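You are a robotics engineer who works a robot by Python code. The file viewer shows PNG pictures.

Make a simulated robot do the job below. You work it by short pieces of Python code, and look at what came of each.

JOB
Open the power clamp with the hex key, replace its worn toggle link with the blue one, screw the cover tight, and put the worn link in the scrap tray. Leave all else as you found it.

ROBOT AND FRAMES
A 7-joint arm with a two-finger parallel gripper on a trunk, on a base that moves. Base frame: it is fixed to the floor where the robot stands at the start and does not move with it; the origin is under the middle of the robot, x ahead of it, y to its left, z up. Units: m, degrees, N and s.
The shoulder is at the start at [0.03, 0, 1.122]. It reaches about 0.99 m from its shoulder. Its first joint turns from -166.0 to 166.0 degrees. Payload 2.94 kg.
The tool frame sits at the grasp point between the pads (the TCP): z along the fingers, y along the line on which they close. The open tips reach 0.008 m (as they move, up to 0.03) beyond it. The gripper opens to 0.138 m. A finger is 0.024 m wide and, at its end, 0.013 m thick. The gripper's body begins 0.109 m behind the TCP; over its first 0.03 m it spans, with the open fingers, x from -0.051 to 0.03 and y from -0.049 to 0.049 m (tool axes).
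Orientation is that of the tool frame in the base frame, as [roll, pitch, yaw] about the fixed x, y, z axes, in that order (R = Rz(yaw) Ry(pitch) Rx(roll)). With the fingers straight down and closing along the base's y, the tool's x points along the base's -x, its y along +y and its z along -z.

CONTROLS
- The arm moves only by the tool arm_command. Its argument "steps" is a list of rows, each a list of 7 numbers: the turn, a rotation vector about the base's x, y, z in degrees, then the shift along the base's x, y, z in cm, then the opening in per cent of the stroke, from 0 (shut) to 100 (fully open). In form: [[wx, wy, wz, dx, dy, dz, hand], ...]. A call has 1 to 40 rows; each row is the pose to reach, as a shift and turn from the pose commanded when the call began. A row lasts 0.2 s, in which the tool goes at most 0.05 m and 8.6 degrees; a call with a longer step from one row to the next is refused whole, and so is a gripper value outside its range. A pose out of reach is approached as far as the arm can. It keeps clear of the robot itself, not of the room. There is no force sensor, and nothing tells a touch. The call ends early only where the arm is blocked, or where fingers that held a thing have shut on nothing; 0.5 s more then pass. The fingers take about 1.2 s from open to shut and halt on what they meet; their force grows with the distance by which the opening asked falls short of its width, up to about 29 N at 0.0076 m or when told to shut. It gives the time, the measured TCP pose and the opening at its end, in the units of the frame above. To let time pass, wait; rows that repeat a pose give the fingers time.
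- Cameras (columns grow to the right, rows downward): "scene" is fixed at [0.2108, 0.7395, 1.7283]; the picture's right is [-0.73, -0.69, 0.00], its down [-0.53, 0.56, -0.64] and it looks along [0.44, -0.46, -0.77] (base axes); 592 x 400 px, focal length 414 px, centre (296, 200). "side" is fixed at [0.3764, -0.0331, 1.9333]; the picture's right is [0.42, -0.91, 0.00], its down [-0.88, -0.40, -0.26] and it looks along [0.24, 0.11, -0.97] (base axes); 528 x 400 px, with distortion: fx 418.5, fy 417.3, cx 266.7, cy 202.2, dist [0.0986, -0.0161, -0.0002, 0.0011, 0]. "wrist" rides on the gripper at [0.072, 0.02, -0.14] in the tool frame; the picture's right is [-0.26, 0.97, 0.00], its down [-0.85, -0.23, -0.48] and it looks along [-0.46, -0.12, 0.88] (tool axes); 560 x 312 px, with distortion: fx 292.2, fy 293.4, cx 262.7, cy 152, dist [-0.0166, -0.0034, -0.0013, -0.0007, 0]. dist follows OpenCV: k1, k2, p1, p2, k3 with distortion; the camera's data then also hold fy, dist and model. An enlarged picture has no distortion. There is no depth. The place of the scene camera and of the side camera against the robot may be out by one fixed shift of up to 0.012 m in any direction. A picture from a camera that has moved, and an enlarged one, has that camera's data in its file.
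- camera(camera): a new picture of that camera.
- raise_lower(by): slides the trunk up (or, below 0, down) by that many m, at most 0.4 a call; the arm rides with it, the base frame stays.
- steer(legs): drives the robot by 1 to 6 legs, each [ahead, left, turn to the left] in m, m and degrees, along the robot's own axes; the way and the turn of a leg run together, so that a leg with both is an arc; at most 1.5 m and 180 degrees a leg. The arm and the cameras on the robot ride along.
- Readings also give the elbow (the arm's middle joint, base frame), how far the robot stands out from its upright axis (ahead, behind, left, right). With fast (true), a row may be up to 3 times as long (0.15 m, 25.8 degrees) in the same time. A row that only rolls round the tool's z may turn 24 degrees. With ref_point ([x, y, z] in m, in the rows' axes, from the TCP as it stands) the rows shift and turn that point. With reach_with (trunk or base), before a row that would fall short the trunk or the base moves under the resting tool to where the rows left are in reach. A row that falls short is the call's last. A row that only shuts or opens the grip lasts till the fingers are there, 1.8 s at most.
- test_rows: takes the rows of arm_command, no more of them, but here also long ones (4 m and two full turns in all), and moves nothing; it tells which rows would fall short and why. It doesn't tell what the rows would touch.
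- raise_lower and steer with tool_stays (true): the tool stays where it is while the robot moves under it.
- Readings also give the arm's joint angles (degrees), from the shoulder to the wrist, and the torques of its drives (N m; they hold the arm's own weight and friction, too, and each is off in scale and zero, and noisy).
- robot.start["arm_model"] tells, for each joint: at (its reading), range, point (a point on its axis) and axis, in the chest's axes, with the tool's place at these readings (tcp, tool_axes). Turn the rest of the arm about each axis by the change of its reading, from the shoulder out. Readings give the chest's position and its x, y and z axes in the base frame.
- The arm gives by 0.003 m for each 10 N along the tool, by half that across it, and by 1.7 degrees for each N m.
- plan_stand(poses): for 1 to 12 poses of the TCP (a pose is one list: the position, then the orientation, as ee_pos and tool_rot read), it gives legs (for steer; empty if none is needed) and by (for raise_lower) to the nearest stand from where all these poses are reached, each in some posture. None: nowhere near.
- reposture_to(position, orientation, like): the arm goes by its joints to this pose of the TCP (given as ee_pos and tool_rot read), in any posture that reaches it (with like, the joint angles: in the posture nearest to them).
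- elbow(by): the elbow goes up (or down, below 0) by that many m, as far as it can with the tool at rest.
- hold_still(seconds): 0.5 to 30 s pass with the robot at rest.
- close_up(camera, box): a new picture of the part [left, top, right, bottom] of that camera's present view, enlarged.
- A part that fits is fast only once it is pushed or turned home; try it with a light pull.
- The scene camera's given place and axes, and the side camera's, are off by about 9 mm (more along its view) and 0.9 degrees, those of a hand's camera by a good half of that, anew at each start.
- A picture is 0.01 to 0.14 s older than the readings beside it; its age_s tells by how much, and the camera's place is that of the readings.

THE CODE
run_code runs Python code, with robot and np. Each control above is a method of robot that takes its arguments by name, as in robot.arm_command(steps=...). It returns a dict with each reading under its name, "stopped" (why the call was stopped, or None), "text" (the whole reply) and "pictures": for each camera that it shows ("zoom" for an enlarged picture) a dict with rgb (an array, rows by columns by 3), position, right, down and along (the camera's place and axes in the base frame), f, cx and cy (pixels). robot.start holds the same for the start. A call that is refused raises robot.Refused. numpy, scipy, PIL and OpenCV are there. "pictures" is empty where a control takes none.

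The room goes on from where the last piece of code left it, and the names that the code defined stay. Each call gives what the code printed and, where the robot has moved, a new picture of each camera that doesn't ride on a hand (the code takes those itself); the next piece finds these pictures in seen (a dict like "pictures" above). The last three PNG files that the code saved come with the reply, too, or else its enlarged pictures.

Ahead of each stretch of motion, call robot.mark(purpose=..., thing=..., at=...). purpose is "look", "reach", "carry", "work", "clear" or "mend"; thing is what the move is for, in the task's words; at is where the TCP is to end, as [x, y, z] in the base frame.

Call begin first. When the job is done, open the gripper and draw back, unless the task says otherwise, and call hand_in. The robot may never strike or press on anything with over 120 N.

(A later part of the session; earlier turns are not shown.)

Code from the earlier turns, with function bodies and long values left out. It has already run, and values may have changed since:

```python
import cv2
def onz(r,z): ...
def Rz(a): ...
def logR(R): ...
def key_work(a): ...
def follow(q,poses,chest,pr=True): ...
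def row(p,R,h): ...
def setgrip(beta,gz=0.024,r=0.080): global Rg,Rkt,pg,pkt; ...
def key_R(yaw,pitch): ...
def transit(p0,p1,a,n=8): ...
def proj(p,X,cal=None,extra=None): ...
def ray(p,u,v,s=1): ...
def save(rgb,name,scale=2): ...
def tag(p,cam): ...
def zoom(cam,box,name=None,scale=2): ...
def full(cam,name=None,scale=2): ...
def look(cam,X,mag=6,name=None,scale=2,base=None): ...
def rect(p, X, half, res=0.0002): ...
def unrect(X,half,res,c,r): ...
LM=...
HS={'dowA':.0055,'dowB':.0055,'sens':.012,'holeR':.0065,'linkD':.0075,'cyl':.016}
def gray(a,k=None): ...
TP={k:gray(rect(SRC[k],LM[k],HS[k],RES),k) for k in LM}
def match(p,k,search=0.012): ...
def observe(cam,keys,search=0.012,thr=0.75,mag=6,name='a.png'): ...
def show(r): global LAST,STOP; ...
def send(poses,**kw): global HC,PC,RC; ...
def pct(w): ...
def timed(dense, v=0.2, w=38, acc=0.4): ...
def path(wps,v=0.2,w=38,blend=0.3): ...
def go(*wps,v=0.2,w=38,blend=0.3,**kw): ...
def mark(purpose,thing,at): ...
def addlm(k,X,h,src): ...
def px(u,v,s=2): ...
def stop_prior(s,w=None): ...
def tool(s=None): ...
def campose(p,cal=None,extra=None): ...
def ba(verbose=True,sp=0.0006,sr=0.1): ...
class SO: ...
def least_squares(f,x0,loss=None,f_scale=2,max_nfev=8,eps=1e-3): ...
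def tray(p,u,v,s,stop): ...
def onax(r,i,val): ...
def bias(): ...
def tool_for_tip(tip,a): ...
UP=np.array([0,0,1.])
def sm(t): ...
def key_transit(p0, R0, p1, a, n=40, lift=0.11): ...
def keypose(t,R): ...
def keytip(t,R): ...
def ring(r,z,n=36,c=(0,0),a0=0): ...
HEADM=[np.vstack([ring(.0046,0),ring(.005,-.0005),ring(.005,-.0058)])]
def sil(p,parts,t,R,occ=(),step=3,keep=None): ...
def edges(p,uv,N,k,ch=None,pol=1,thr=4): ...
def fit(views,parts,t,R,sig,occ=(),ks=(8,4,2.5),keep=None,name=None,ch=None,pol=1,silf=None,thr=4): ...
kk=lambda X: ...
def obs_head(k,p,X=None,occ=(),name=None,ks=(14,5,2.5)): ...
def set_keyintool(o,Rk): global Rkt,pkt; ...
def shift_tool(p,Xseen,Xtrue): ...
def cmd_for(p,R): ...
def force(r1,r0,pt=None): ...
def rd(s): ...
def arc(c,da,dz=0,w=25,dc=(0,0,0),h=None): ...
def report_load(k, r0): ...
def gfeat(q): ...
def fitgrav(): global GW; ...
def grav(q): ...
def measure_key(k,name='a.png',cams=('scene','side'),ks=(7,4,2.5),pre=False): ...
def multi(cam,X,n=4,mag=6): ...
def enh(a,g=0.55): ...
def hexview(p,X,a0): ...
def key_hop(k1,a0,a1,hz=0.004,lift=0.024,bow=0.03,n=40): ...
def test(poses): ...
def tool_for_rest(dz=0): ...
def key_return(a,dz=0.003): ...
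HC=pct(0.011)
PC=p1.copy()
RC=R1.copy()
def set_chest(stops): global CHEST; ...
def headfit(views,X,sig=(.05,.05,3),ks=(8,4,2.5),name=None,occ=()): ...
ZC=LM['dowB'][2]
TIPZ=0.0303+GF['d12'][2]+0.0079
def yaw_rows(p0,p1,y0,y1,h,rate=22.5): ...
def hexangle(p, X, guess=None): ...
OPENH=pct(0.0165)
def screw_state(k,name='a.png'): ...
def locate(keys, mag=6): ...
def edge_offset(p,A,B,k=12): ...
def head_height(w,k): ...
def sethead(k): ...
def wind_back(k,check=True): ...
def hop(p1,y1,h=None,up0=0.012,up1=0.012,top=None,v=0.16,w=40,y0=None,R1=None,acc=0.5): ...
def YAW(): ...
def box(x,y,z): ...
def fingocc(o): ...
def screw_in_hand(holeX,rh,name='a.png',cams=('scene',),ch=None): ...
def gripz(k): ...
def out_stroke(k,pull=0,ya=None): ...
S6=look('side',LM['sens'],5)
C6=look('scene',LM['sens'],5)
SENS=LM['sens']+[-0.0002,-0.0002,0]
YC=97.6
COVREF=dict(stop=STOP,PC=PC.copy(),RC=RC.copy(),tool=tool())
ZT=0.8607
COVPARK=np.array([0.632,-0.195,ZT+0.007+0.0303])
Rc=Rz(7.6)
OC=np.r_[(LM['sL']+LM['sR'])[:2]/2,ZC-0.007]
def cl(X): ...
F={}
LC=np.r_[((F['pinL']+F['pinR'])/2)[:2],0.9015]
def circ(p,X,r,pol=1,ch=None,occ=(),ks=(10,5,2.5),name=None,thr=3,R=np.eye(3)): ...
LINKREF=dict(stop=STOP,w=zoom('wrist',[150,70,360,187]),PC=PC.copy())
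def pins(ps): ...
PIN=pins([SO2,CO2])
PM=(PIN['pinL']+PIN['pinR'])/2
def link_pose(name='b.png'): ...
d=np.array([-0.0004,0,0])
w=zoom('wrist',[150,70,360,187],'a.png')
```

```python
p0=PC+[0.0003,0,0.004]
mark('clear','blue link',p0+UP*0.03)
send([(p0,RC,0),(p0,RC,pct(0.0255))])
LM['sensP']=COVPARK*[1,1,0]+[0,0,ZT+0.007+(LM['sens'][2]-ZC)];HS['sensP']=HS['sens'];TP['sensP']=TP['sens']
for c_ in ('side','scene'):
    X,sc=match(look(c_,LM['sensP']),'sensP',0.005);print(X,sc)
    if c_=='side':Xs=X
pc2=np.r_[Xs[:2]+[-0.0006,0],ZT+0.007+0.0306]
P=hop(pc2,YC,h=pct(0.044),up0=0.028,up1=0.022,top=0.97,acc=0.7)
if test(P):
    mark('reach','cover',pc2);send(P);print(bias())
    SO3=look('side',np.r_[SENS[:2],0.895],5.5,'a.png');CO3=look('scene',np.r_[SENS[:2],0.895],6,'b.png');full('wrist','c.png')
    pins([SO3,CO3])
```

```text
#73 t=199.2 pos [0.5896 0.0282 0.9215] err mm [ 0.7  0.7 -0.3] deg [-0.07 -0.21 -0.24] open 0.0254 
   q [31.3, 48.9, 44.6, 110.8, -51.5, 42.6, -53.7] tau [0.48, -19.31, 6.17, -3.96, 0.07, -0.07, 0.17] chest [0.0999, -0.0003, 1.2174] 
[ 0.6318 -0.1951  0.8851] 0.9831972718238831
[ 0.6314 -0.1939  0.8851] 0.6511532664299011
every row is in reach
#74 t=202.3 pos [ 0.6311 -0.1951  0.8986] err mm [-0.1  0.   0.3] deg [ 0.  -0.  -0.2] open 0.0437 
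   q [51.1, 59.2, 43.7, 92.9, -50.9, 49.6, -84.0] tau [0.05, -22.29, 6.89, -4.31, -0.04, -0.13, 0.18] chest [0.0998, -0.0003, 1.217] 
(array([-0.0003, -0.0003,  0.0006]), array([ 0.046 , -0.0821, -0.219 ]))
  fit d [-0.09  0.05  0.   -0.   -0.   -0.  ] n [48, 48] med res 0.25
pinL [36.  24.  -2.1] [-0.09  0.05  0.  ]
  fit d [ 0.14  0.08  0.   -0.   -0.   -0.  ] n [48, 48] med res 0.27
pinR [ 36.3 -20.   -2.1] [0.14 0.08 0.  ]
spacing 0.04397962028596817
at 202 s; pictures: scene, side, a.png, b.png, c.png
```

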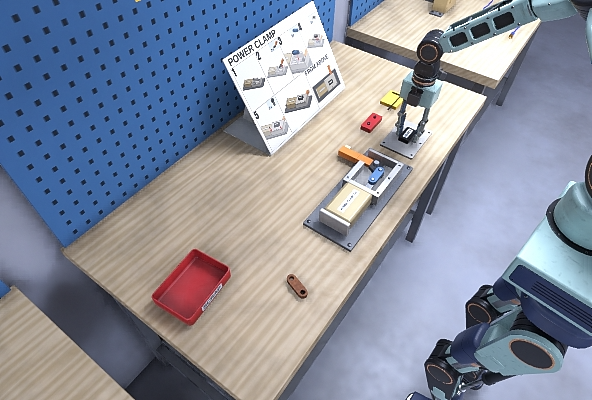

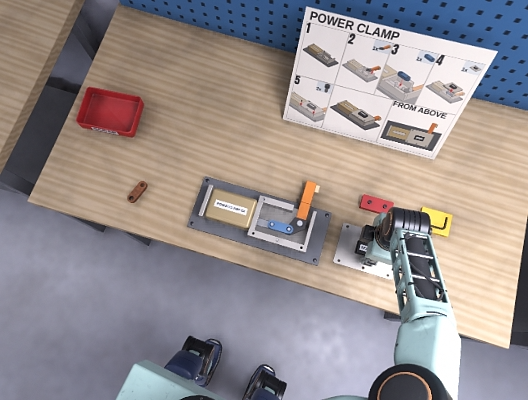

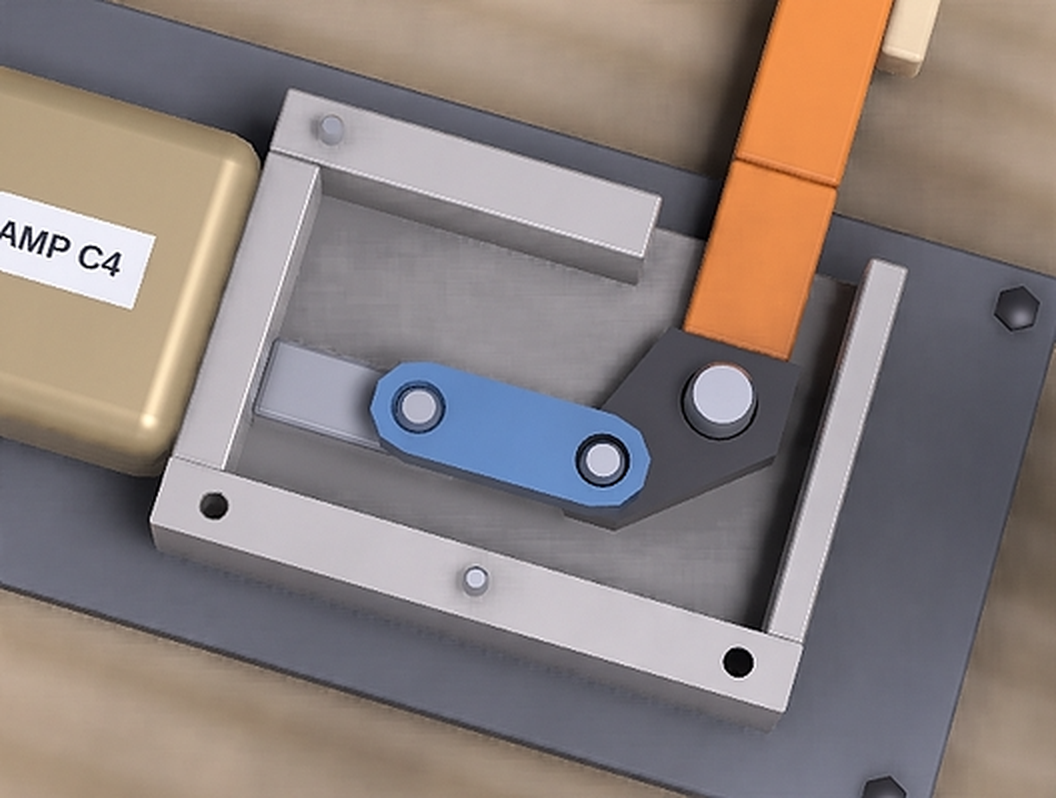

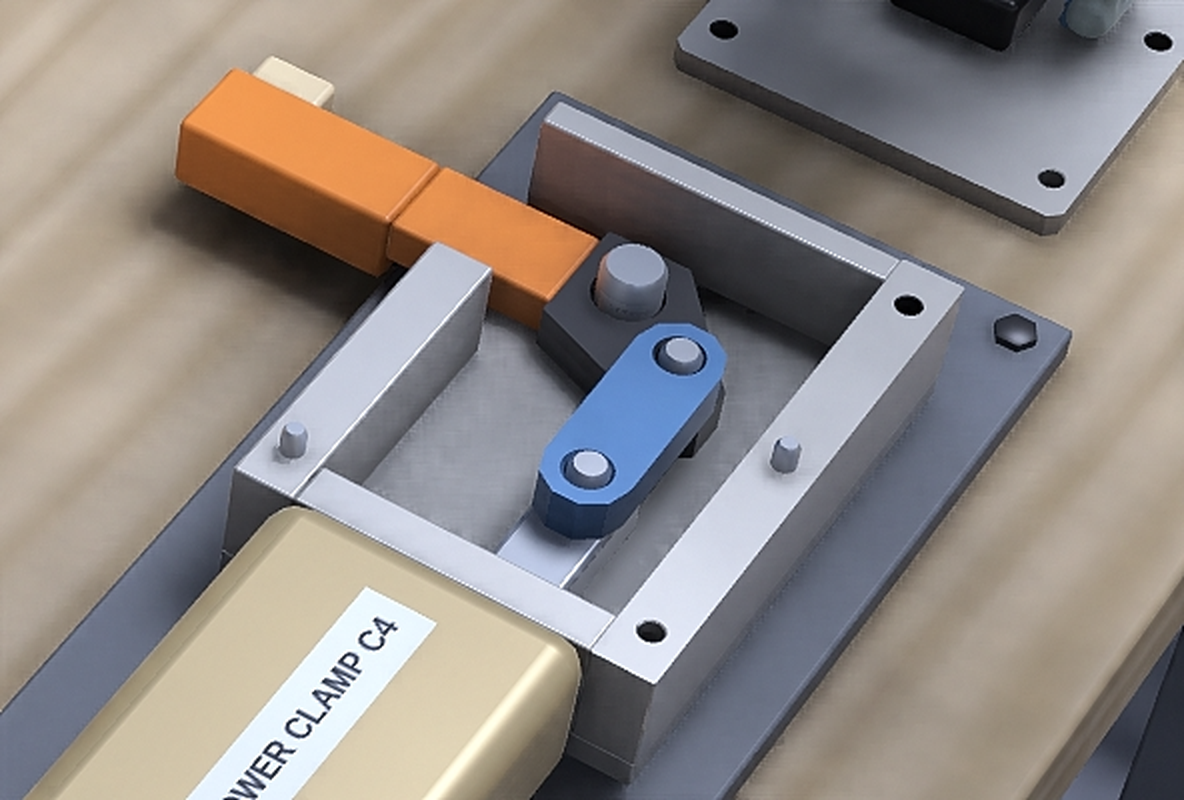

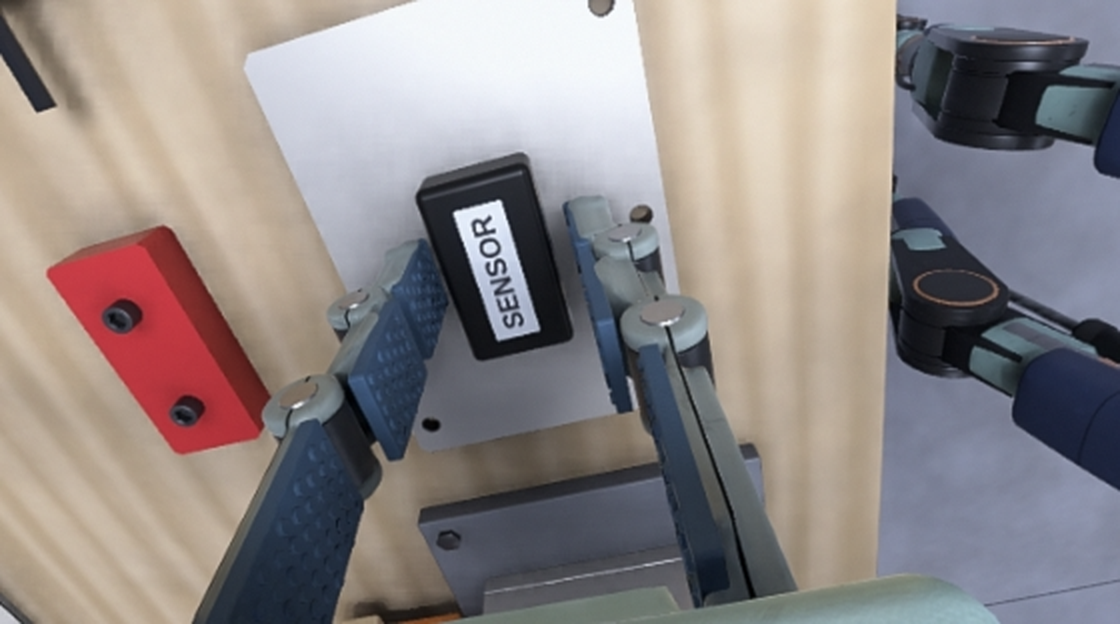

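```python
p0=PC+[0.0005,0,0]
send([(p0,RC,HC),(p0,RC,0)]);t,R=tool();CZ=t[2]-ZT-0.007;print(CZ)
p1=np.r_[SENS[:2]+[-0.0008,0],ZC+0.0095+0.031]
P=hop(p1,YC,up0=0.04,up1=0.008,top=0.98,v=0.14,acc=0.8)
print(np.array([p for p,R,h in P]))
HOLES=np.array([[0,.062,0],[0,-.062,0],[0,0,0],[.092,.062,0]]);COVM=[ring(.0039,0,48,c=h[:2]) for h in HOLES];OCT=OC+UP*0.007
o0,R0=fit([S6,C6],COVM,OCT,Rc,[1,1,1,.3,.3,.3],ks=(6,4,2.5))
def cover_pose(name='a.png'):
    t,R=tool();o=o0+(t-COVREF['tool'][0]);vs=[look('scene',np.r_[SENS[:2],o[2]],5,'c.png'),look('side',o+[0.03,0.02,0],5)]
    oo,RR=fit(vs[:1],COVM,o,R0,[2,2,.3,.1,.1,.5],ks=(10,6,3))
    locate(['cyl']);vs+=[look('wrist',oo+RR@h,6) for h in HOLES[1:]]
    oo,RR=fit(vs[:2],COVM,oo,RR,[2,2,1,.1,.1,.5],ks=(5,3),name=name)
    save(np.hstack([cv2.resize(enh(rect(v,oo+RR@h,.007,0.00005),0.7),(373,373)) for v,h in zip(vs[2:],HOLES[1:])]),'b.png',1)
    E=np.array([(oo+RR@h-o0-R0@h)*1000 for h in HOLES]);print(E.round(2),logR(RR@R0.T).round(2));return E
if test(P):
    mark('carry','cover',np.r_[SENS[:2],ZC+0.031]);send(P);print(bias());E=cover_pose()
```

```text
#75 t=203.2 pos [ 0.6322 -0.1957  0.8979] err mm [ 0.5 -0.6 -0.4] deg [ 0.  -0.  -0.2] open 0.034 
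   q [50.9, 59.4, 43.6, 92.5, -50.9, 49.7, -84.1] tau [0.43, -22.37, 7.01, -4.38, 0.05, -0.09, 0.18] chest [0.0999, -0.0003, 1.217] 
0.030509319026925337
[[ 0.6317 -0.1951  0.9016]
 [ 0.6317 -0.1951  0.9116]
 [ 0.6317 -0.1951  0.9283]
 [ 0.6311 -0.1909  0.9506]
 [ 0.6279 -0.1695  0.9655]
 [ 0.6241 -0.1443  0.9731]
 [ 0.6202 -0.1183  0.9774]
 [ 0.6163 -0.0921  0.9797]
 [ 0.6124 -0.0657  0.9803]
 [ 0.6084 -0.0394  0.9794]
 [ 0.6045 -0.0132  0.9768]
 [ 0.6011  0.0094  0.9724]
 [ 0.5989  0.0243  0.9657]
 [ 0.5985  0.0269  0.9566]
 [ 0.5985  0.0269  0.9533]]
  fit d [ 0.04  0.04  0.01  0.37  0.48 -0.06] n [192, 184] med res 0.57
every row is in reach
#76 t=206.6 pos [0.5975 0.026  0.9521] err mm [-1.  -0.9 -1.2] deg [ 0.09  0.11 -0.2 ] open 0.034 
   q [33.4, 46.7, 47.9, 109.0, -47.7, 46.7, -56.7] tau [0.41, -20.63, 7.21, -5.11, -0.02, -0.12, 0.19] chest [0.0997, 0.0003, 1.2178] 
(array([-0.0005, -0.0004, -0.001 ]), array([ 0.0771,  0.0464, -0.2516]))
  fit d [ 0.99  0.19 -0.   -0.01  0.   -0.09] n [186] med res 0.60
  located by ['cyl'] [ 0.53  0.56  0.44  0.03 -0.   -0.02]
  fit d [-0.28  0.32  0.36 -0.01  0.01 -0.14] n [185, 94] med res 0.57
[[-0.29  0.17  8.96]
 [-0.79  0.1   9.  ]
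 [-0.54  0.13  8.98]
 [-0.24 -0.2   8.94]] [-0.02  0.01 -0.23]
at 207 s; pictures: scene, side, c.png, a.png, b.png
```

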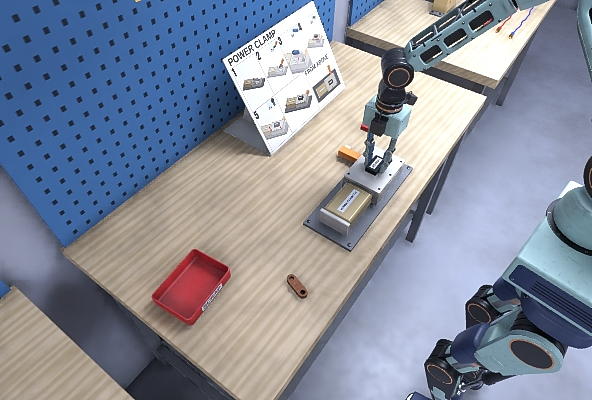

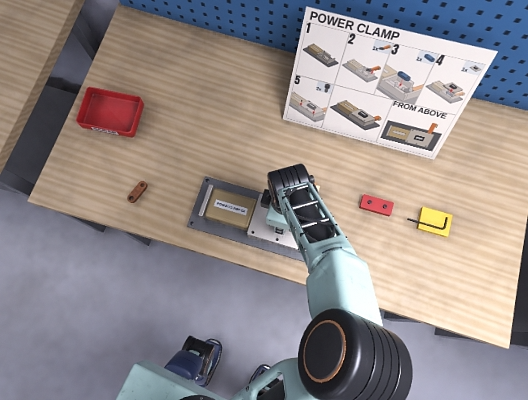

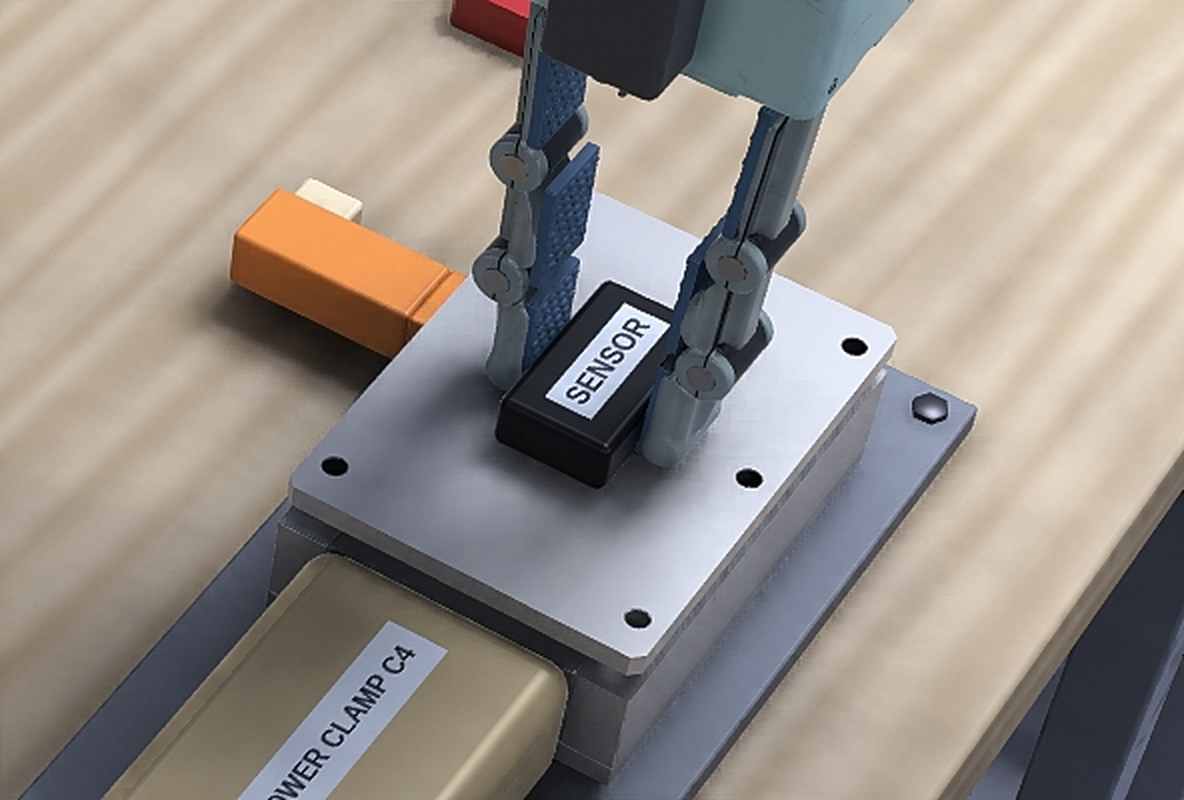

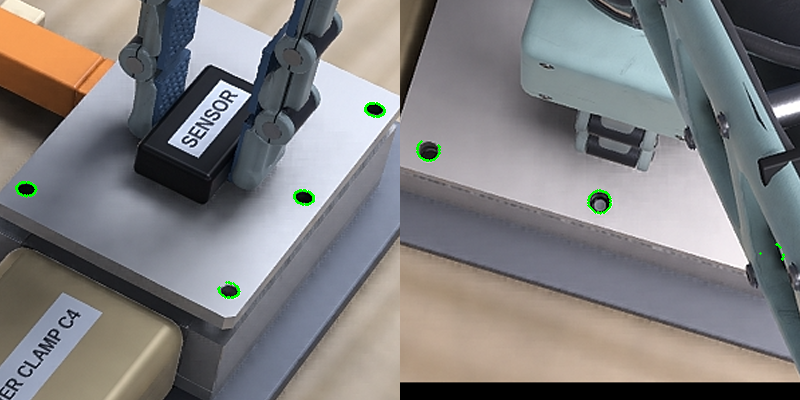

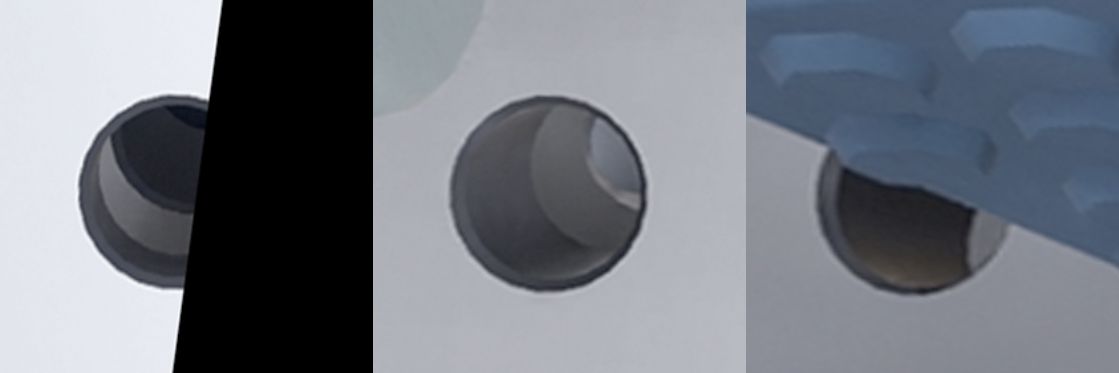

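```python
mark('work','seat cover on its dowels',np.r_[SENS[:2],ZC+0.031])
send([(PC+[0.0001,0,-0.0055*f],RC,HC) for f in (0.2,0.55,0.85,1)]);print(bias());E=cover_pose()
```

```text
#77 t=207.6 pos [0.5991 0.027  0.9478] err mm [0.5 0.1 0. ] deg [ 0.  -0.  -0.2] open 0.034 
   q [33.0, 47.2, 47.3, 108.9, -48.2, 46.2, -56.5] tau [0.27, -19.9, 7.56, -5.75, 0.07, 0.07, 0.13] chest [0.0997, 0.0005, 1.2178] 
(array([ 0.0004, -0.0008, -0.0002]), array([ 0.0511, -0.0614, -0.1705]))
  fit d [-0.13  0.75 -0.04 -0.01 -0.   -0.05] n [183] med res 0.68
  located by ['cyl'] [-0.09  0.27  0.22  0.02  0.    0.  ]
  fit d [ 0.24 -0.28 -0.5  -0.22  0.01 -0.26] n [177, 96] med res 0.54
[[ 0.17 -0.18  3.15]
 [-0.48 -0.27  3.63]
 [-0.16 -0.23  3.39]
 [ 0.24 -0.67  3.1 ]] [-0.22  0.   -0.31]
at 208 s; pictures: scene, side, c.png, a.png, b.png
```

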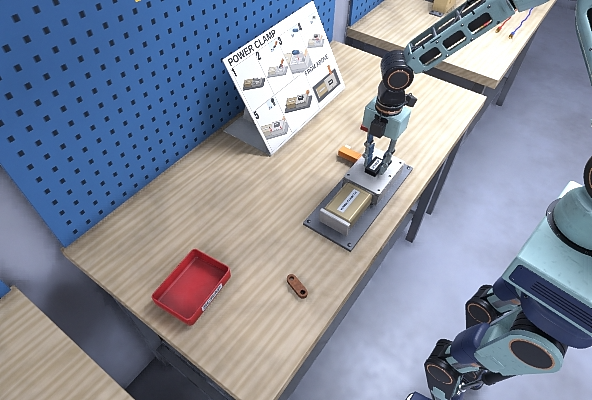

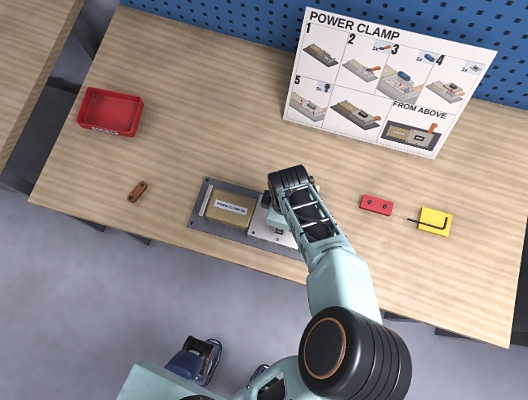

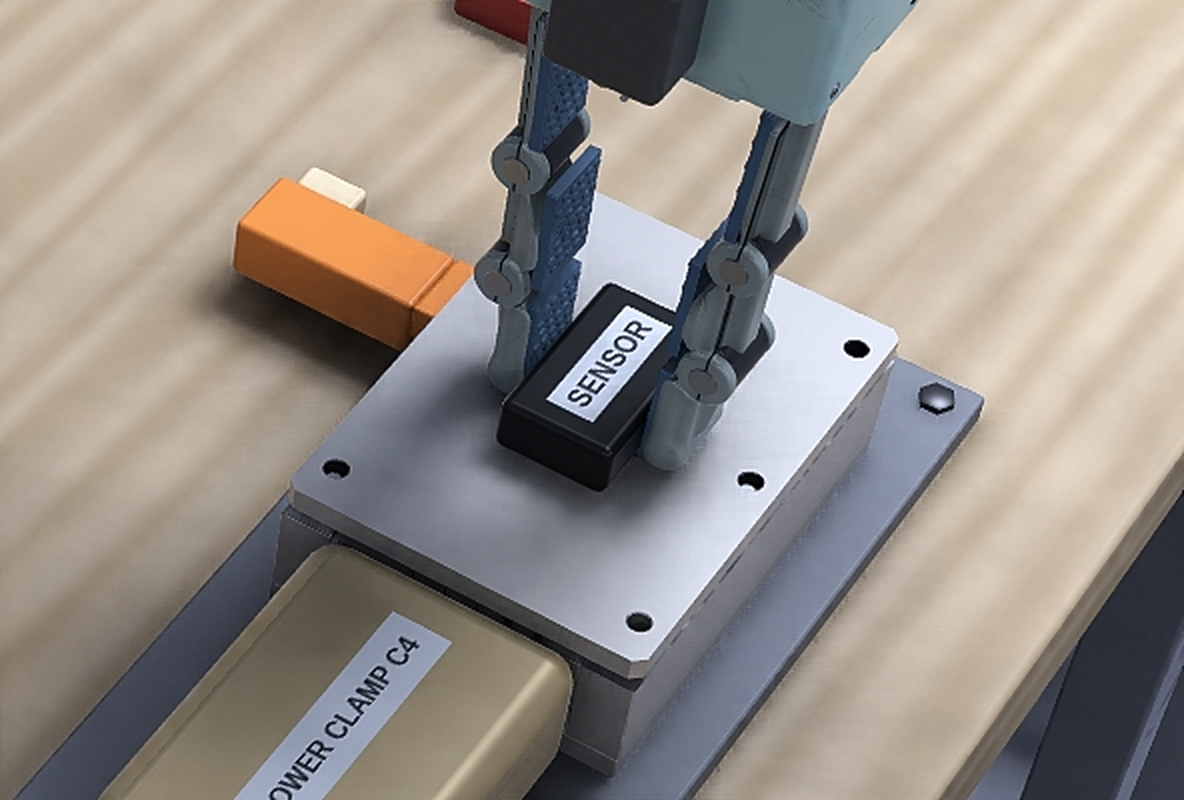

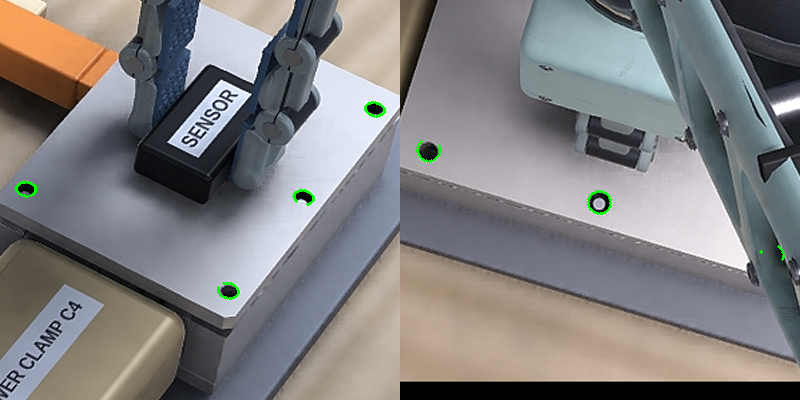

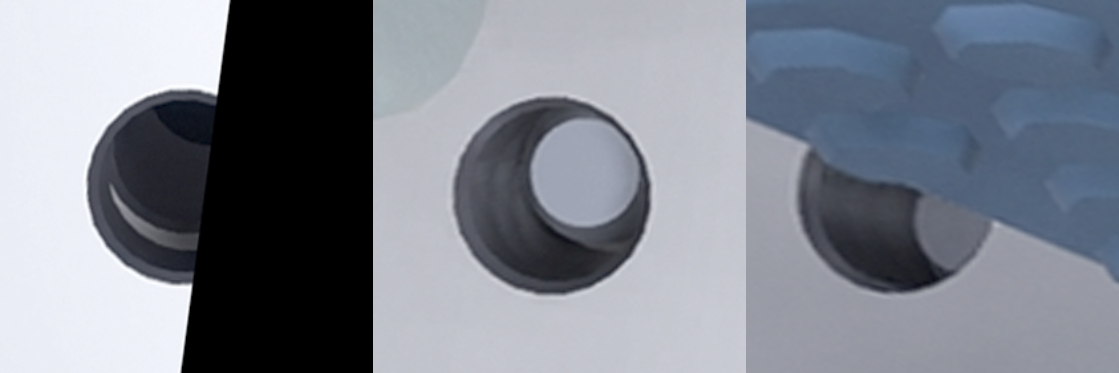

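```python
send([(PC+[0.0001*f,0.0003*f,-0.0062*f],Rz(0.2*f)@RC,HC) for f in (0.2,0.5,0.8,1)]);print(bias());E=cover_pose()
save(COVREF['c']['rgb'],'a.png')
```

```text
#78 t=208.6 pos [0.5989 0.0266 0.9445] err mm [ 0.2 -0.6  2.9] deg [ 0.  -0.  -0.4] open 0.034 
   q [32.5, 47.6, 46.8, 108.7, -48.6, 46.0, -56.2] tau [-0.07, -18.67, 5.82, -3.96, -0.07, -0.43, 0.29] chest [0.0992, 0.0003, 1.218] 
(array([ 0.0009, -0.0008,  0.0024]), array([-0.039 , -0.0285, -0.3634]))
  fit d [-0.21  0.7  -0.03 -0.01  0.   -0.06] n [190] med res 0.56
  located by ['cyl'] [-0.18  0.22  0.19  0.01  0.    0.01]
  fit d [ 0.3  -0.43 -0.57 -0.03  0.   -0.05] n [186, 95] med res 0.51
[[ 0.5  -0.16 -0.3 ]
 [ 0.27 -0.19 -0.23]
 [ 0.39 -0.17 -0.27]
 [ 0.52 -0.33 -0.32]] [-0.03  0.01 -0.11]
at 209 s; pictures: scene, side, c.png, b.png, a.png
```

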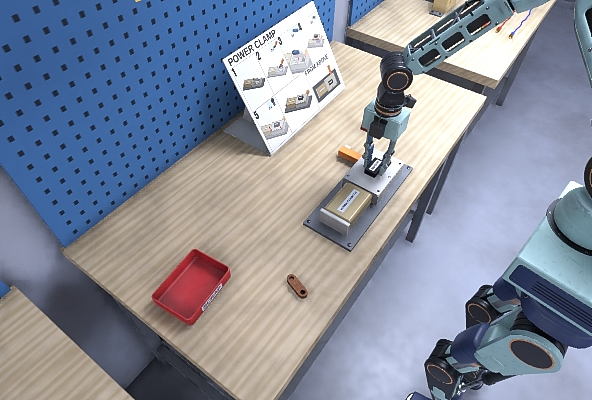

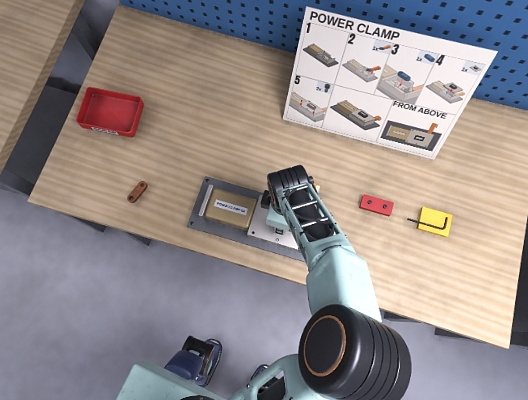

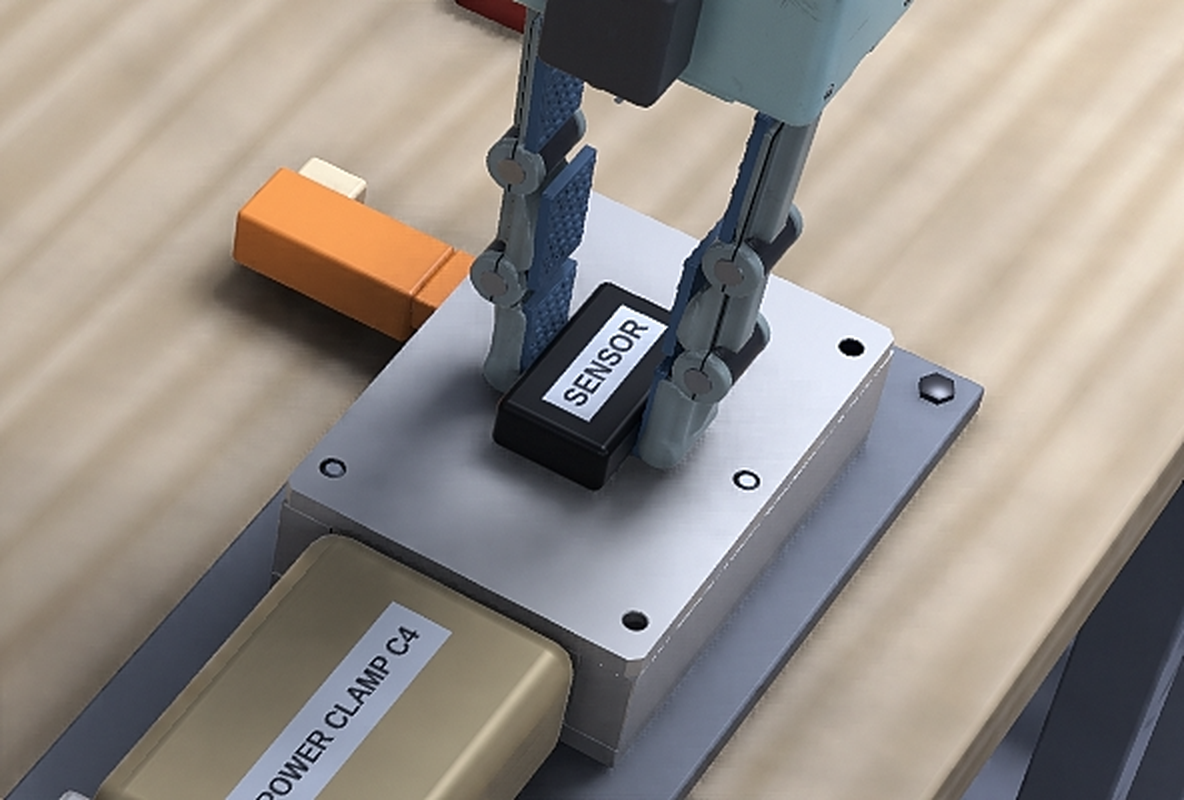

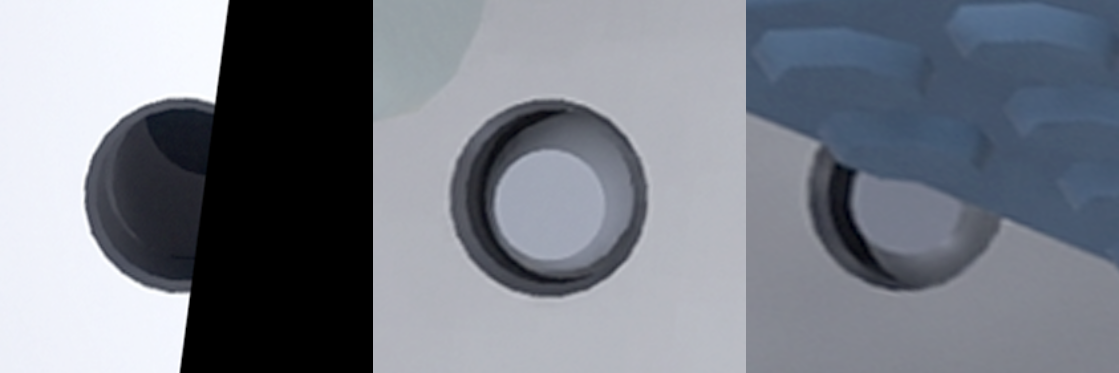

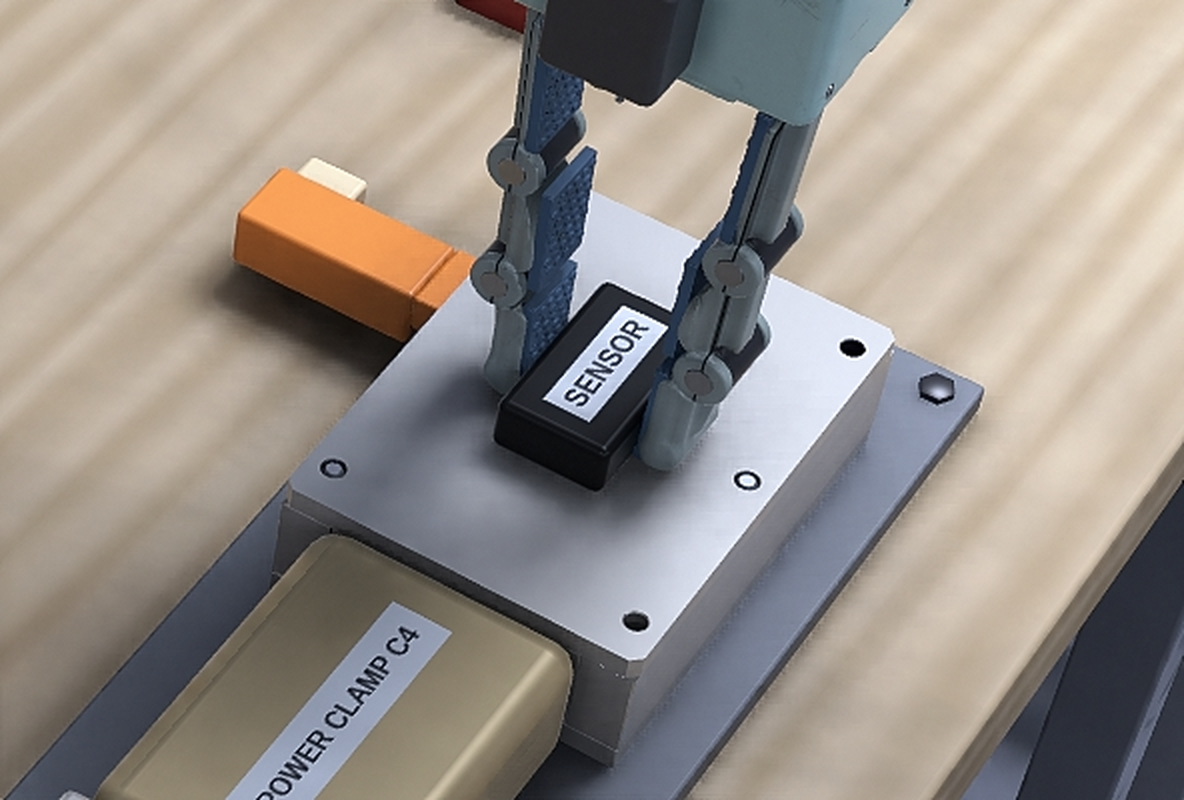

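```python
HH={}
for k in ('holeL','holeR'):
    HH[k]=headfit([look('side',LM[k])],LM[k]+UP*0.0058,(1,1,.01),ks=(6,4,2.5));print(k,(HH[k]-LM[k])*1000)
p0=PC+[-0.0005,0.0002,0.0023]
mark('clear','cover',p0+UP*0.02)
send([(p0,RC,0),(p0,RC,pct(0.044))])
p1=np.r_[HH['holeL'][:2]+[-0.0002,-0.0003],LM['holeL'][2]+TIPZ+0.0009]
P=hop(p1,120,h=OPENH,up0=0.02,up1=0.025,top=0.985,acc=0.7)
if test(P):
    mark('reach','left screw in holder',p1);send(P);print(bias())
    t,R=tool();w=look('wrist',HH['holeL'],6,'b.png');X=fit([w],HEADM,HH['holeL'],np.eye(3),[2,2,.01,.01,.01,.01],ks=(14,7,3),ch=lambda a:a[...,0],thr=2)[0];print('head in tool',R.T@(X-t)*1000,(X-t)*1000)
    vs=[look('side',LM['sens'],5,'a.png'),look('scene',LM['sens'],5,'c.png')]
    oo,RR=fit(vs,COVM,o0,R0,[1,1,1,.3,.3,.3],ks=(6,4,2.5));print(np.array([(oo+RR@h-o0-R0@h)*1000 for h in HOLES]).round(2))
```

```text
fit d [-0.16 -0.04 -0.    0.   -0.   -0.  ] n [38] med res 0.11
holeL [-0.1631 -0.0405  5.8   ]
  fit d [-0.06  0.25 -0.    0.   -0.   -0.  ] n [36] med res 0.12
holeR [-0.0613  0.2473  5.8   ]
#79 t=209.3 pos [0.5986 0.0273 0.9442] err mm [ 0.4 -0.1  0.3] deg [ 0.  -0.  -0.3] open 0.0444 
   q [32.5, 47.5, 46.8, 108.9, -48.6, 45.8, -56.1] tau [0.49, -18.64, 6.33, -4.69, 0.1, -0.04, 0.14] chest [0.0994, 0.0004, 1.2178] 
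every row is in reach
#80 t=212.5 pos [ 0.7494 -0.156   0.9051] err mm [-0.6 -1.   0.2] deg [-0.05  0.09  0.  ] open 0.0181 
   q [36.4, 71.7, 47.5, 63.1, -50.8, 64.6, -109.7] tau [0.55, -27.07, 7.11, -4.93, -0.02, -0.12, 0.21] chest [0.0994, 0.0003, 1.218] 
(array([ 0.0004, -0.0009,  0.0006]), array([-0.0209,  0.121 , -0.0743]))
  fit d [-0.46 -0.   -0.    0.    0.   -0.  ] n [65] med res 0.37
head in tool [-1.3366 -0.0461 24.3859] [ -0.6784   1.1725 -24.385 ]
  fit d [ 0.23  0.08  0.06 -0.01  0.03 -0.1 ] n [186, 187] med res 0.54
[[ 0.34  0.1   0.06]
 [ 0.12  0.07  0.07]
 [ 0.23  0.08  0.06]
 [ 0.36 -0.07  0.01]]
at 213 s; pictures: scene, side, b.png, a.png, c.png
```

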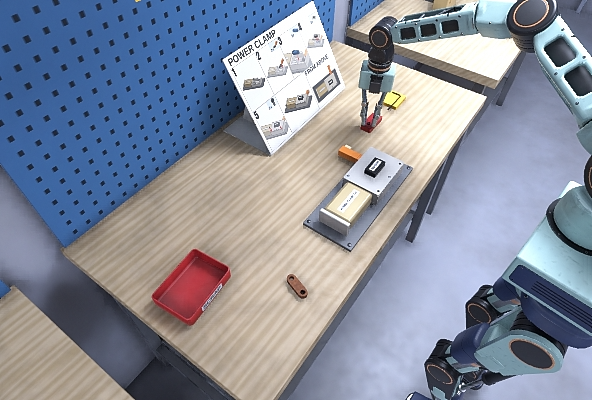

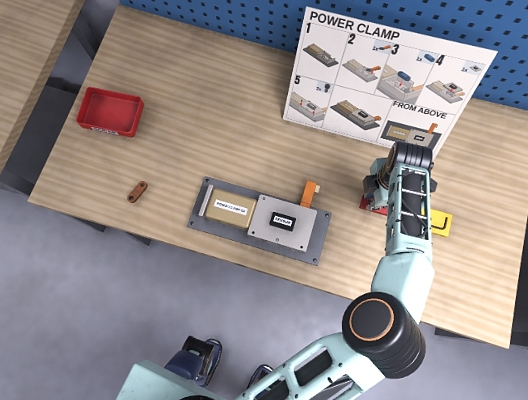

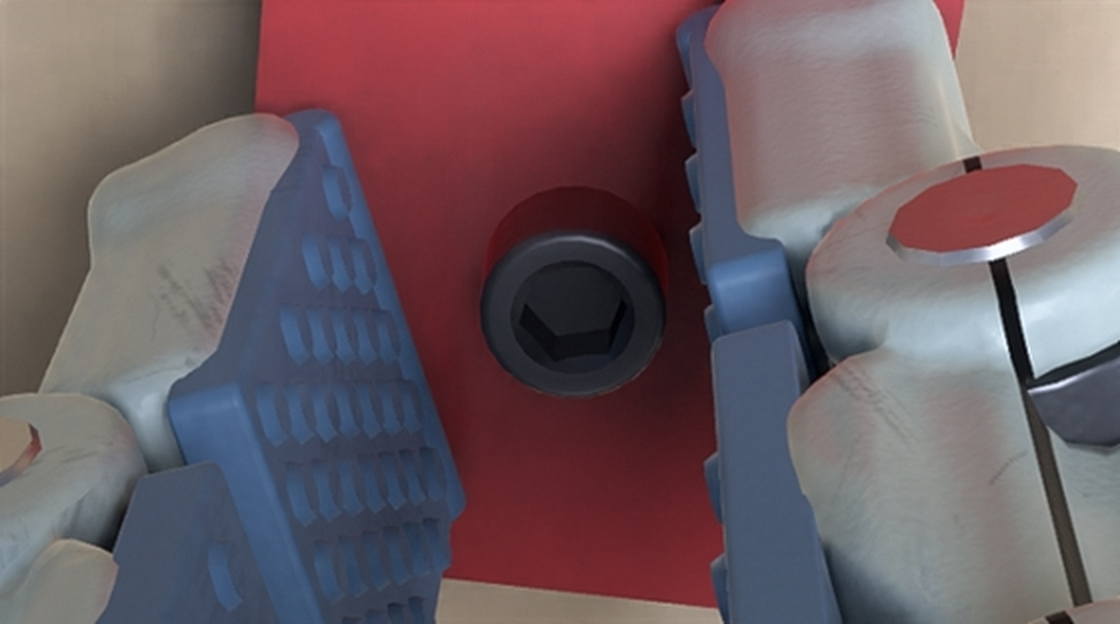

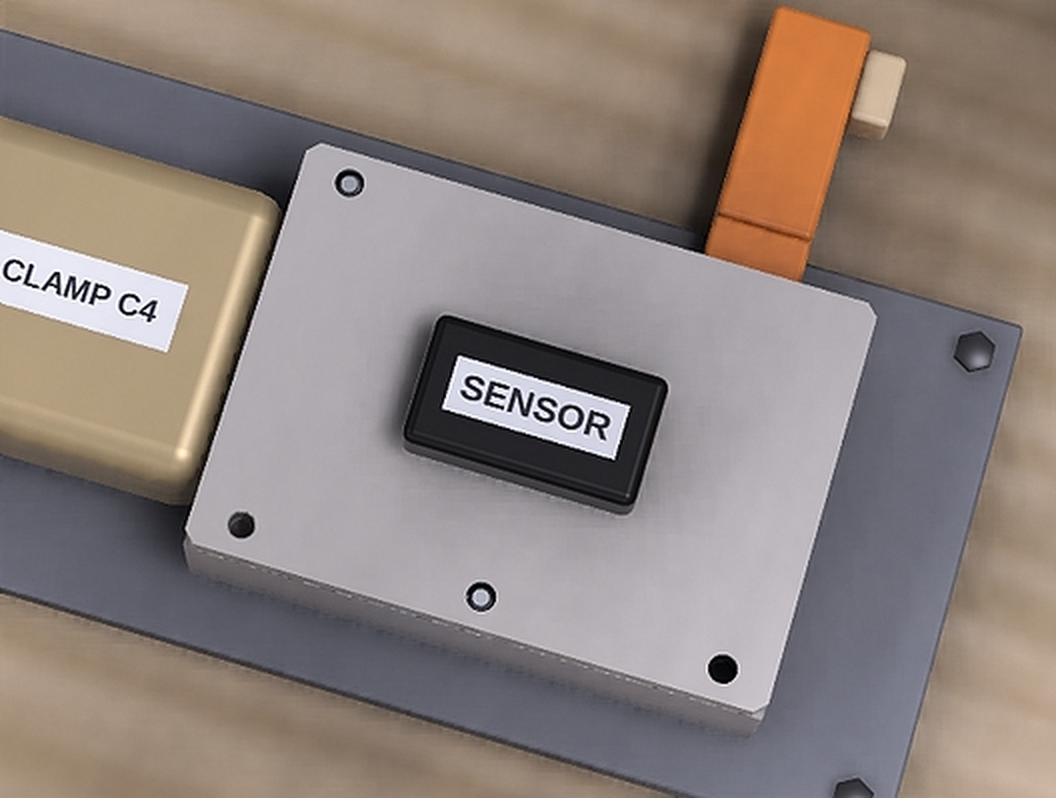

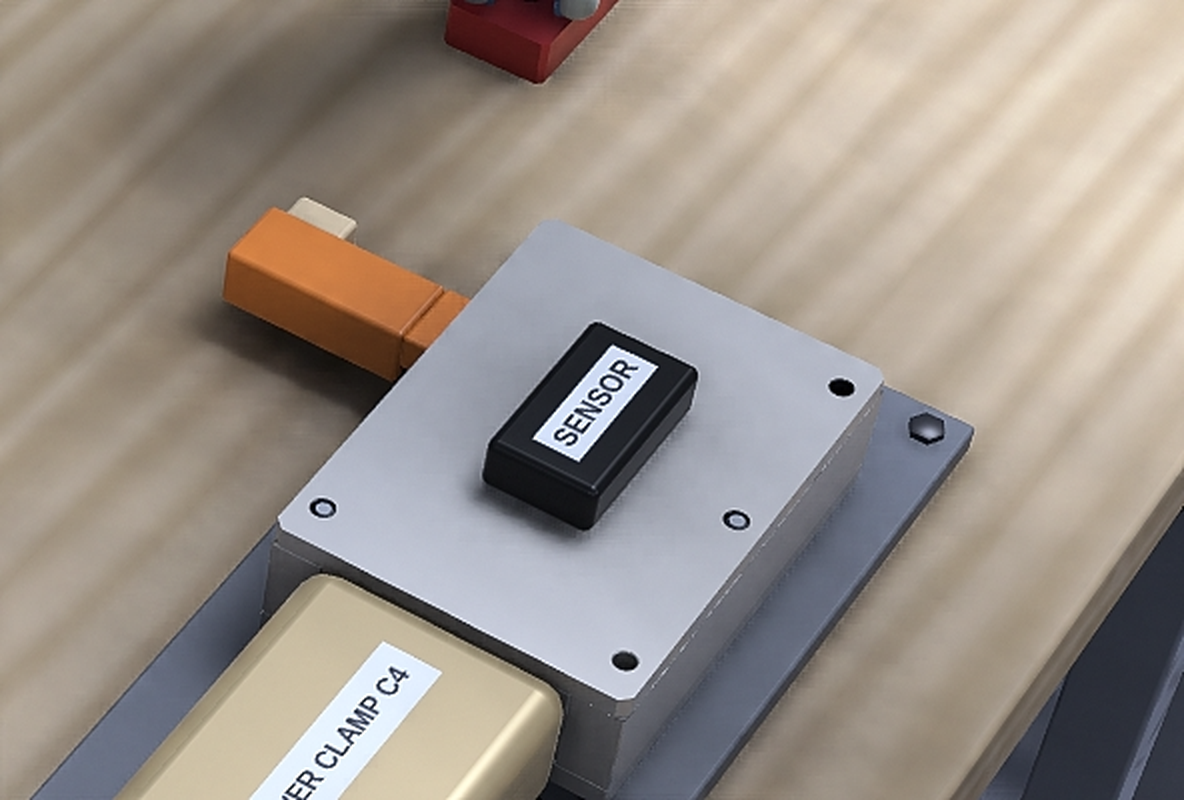

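```python
CH={'sL':oo+RR@HOLES[0],'sR':oo+RR@HOLES[1]}
for k in CH:CH[k][2]=ZC
print({k:(CH[k]-LM[k])*1000 for k in CH})
p0=PC+[-0.0006,0.0011,-0.0012]
send([(p0,RC,HC),(p0,RC,0)]);t,R=tool();print(bias(),R.T@(HH['holeL']-t)*1000)
w=look('wrist',HH['holeL'],6);save(enh(w['rgb']),'b.png');look('scene',HH['holeL'],6,'c.png');
```

```text
{'sL': array([ 0.4604,  0.0863, -5.8544]), 'sR': array([ 0.0804,  0.1559, -5.8265])}
#81 t=213.4 pos [ 0.7483 -0.1533  0.9044] err mm [-1.1  0.6  0.7] deg [-0.14  0.04 -0.  ] open 0.0099 
   q [36.5, 71.6, 47.4, 63.8, -50.9, 64.2, -109.3] tau [0.31, -25.08, 6.73, -5.14, -0.04, 0.05, 0.11] chest [0.0993, 0.0005, 1.218] 
(array([-0.0007,  0.0001,  0.0003]), array([-0.0664,  0.0382, -0.053 ])) [ 1.5047 -0.9082 22.8419]
at 213 s; pictures: scene, side, b.png, c.png
```

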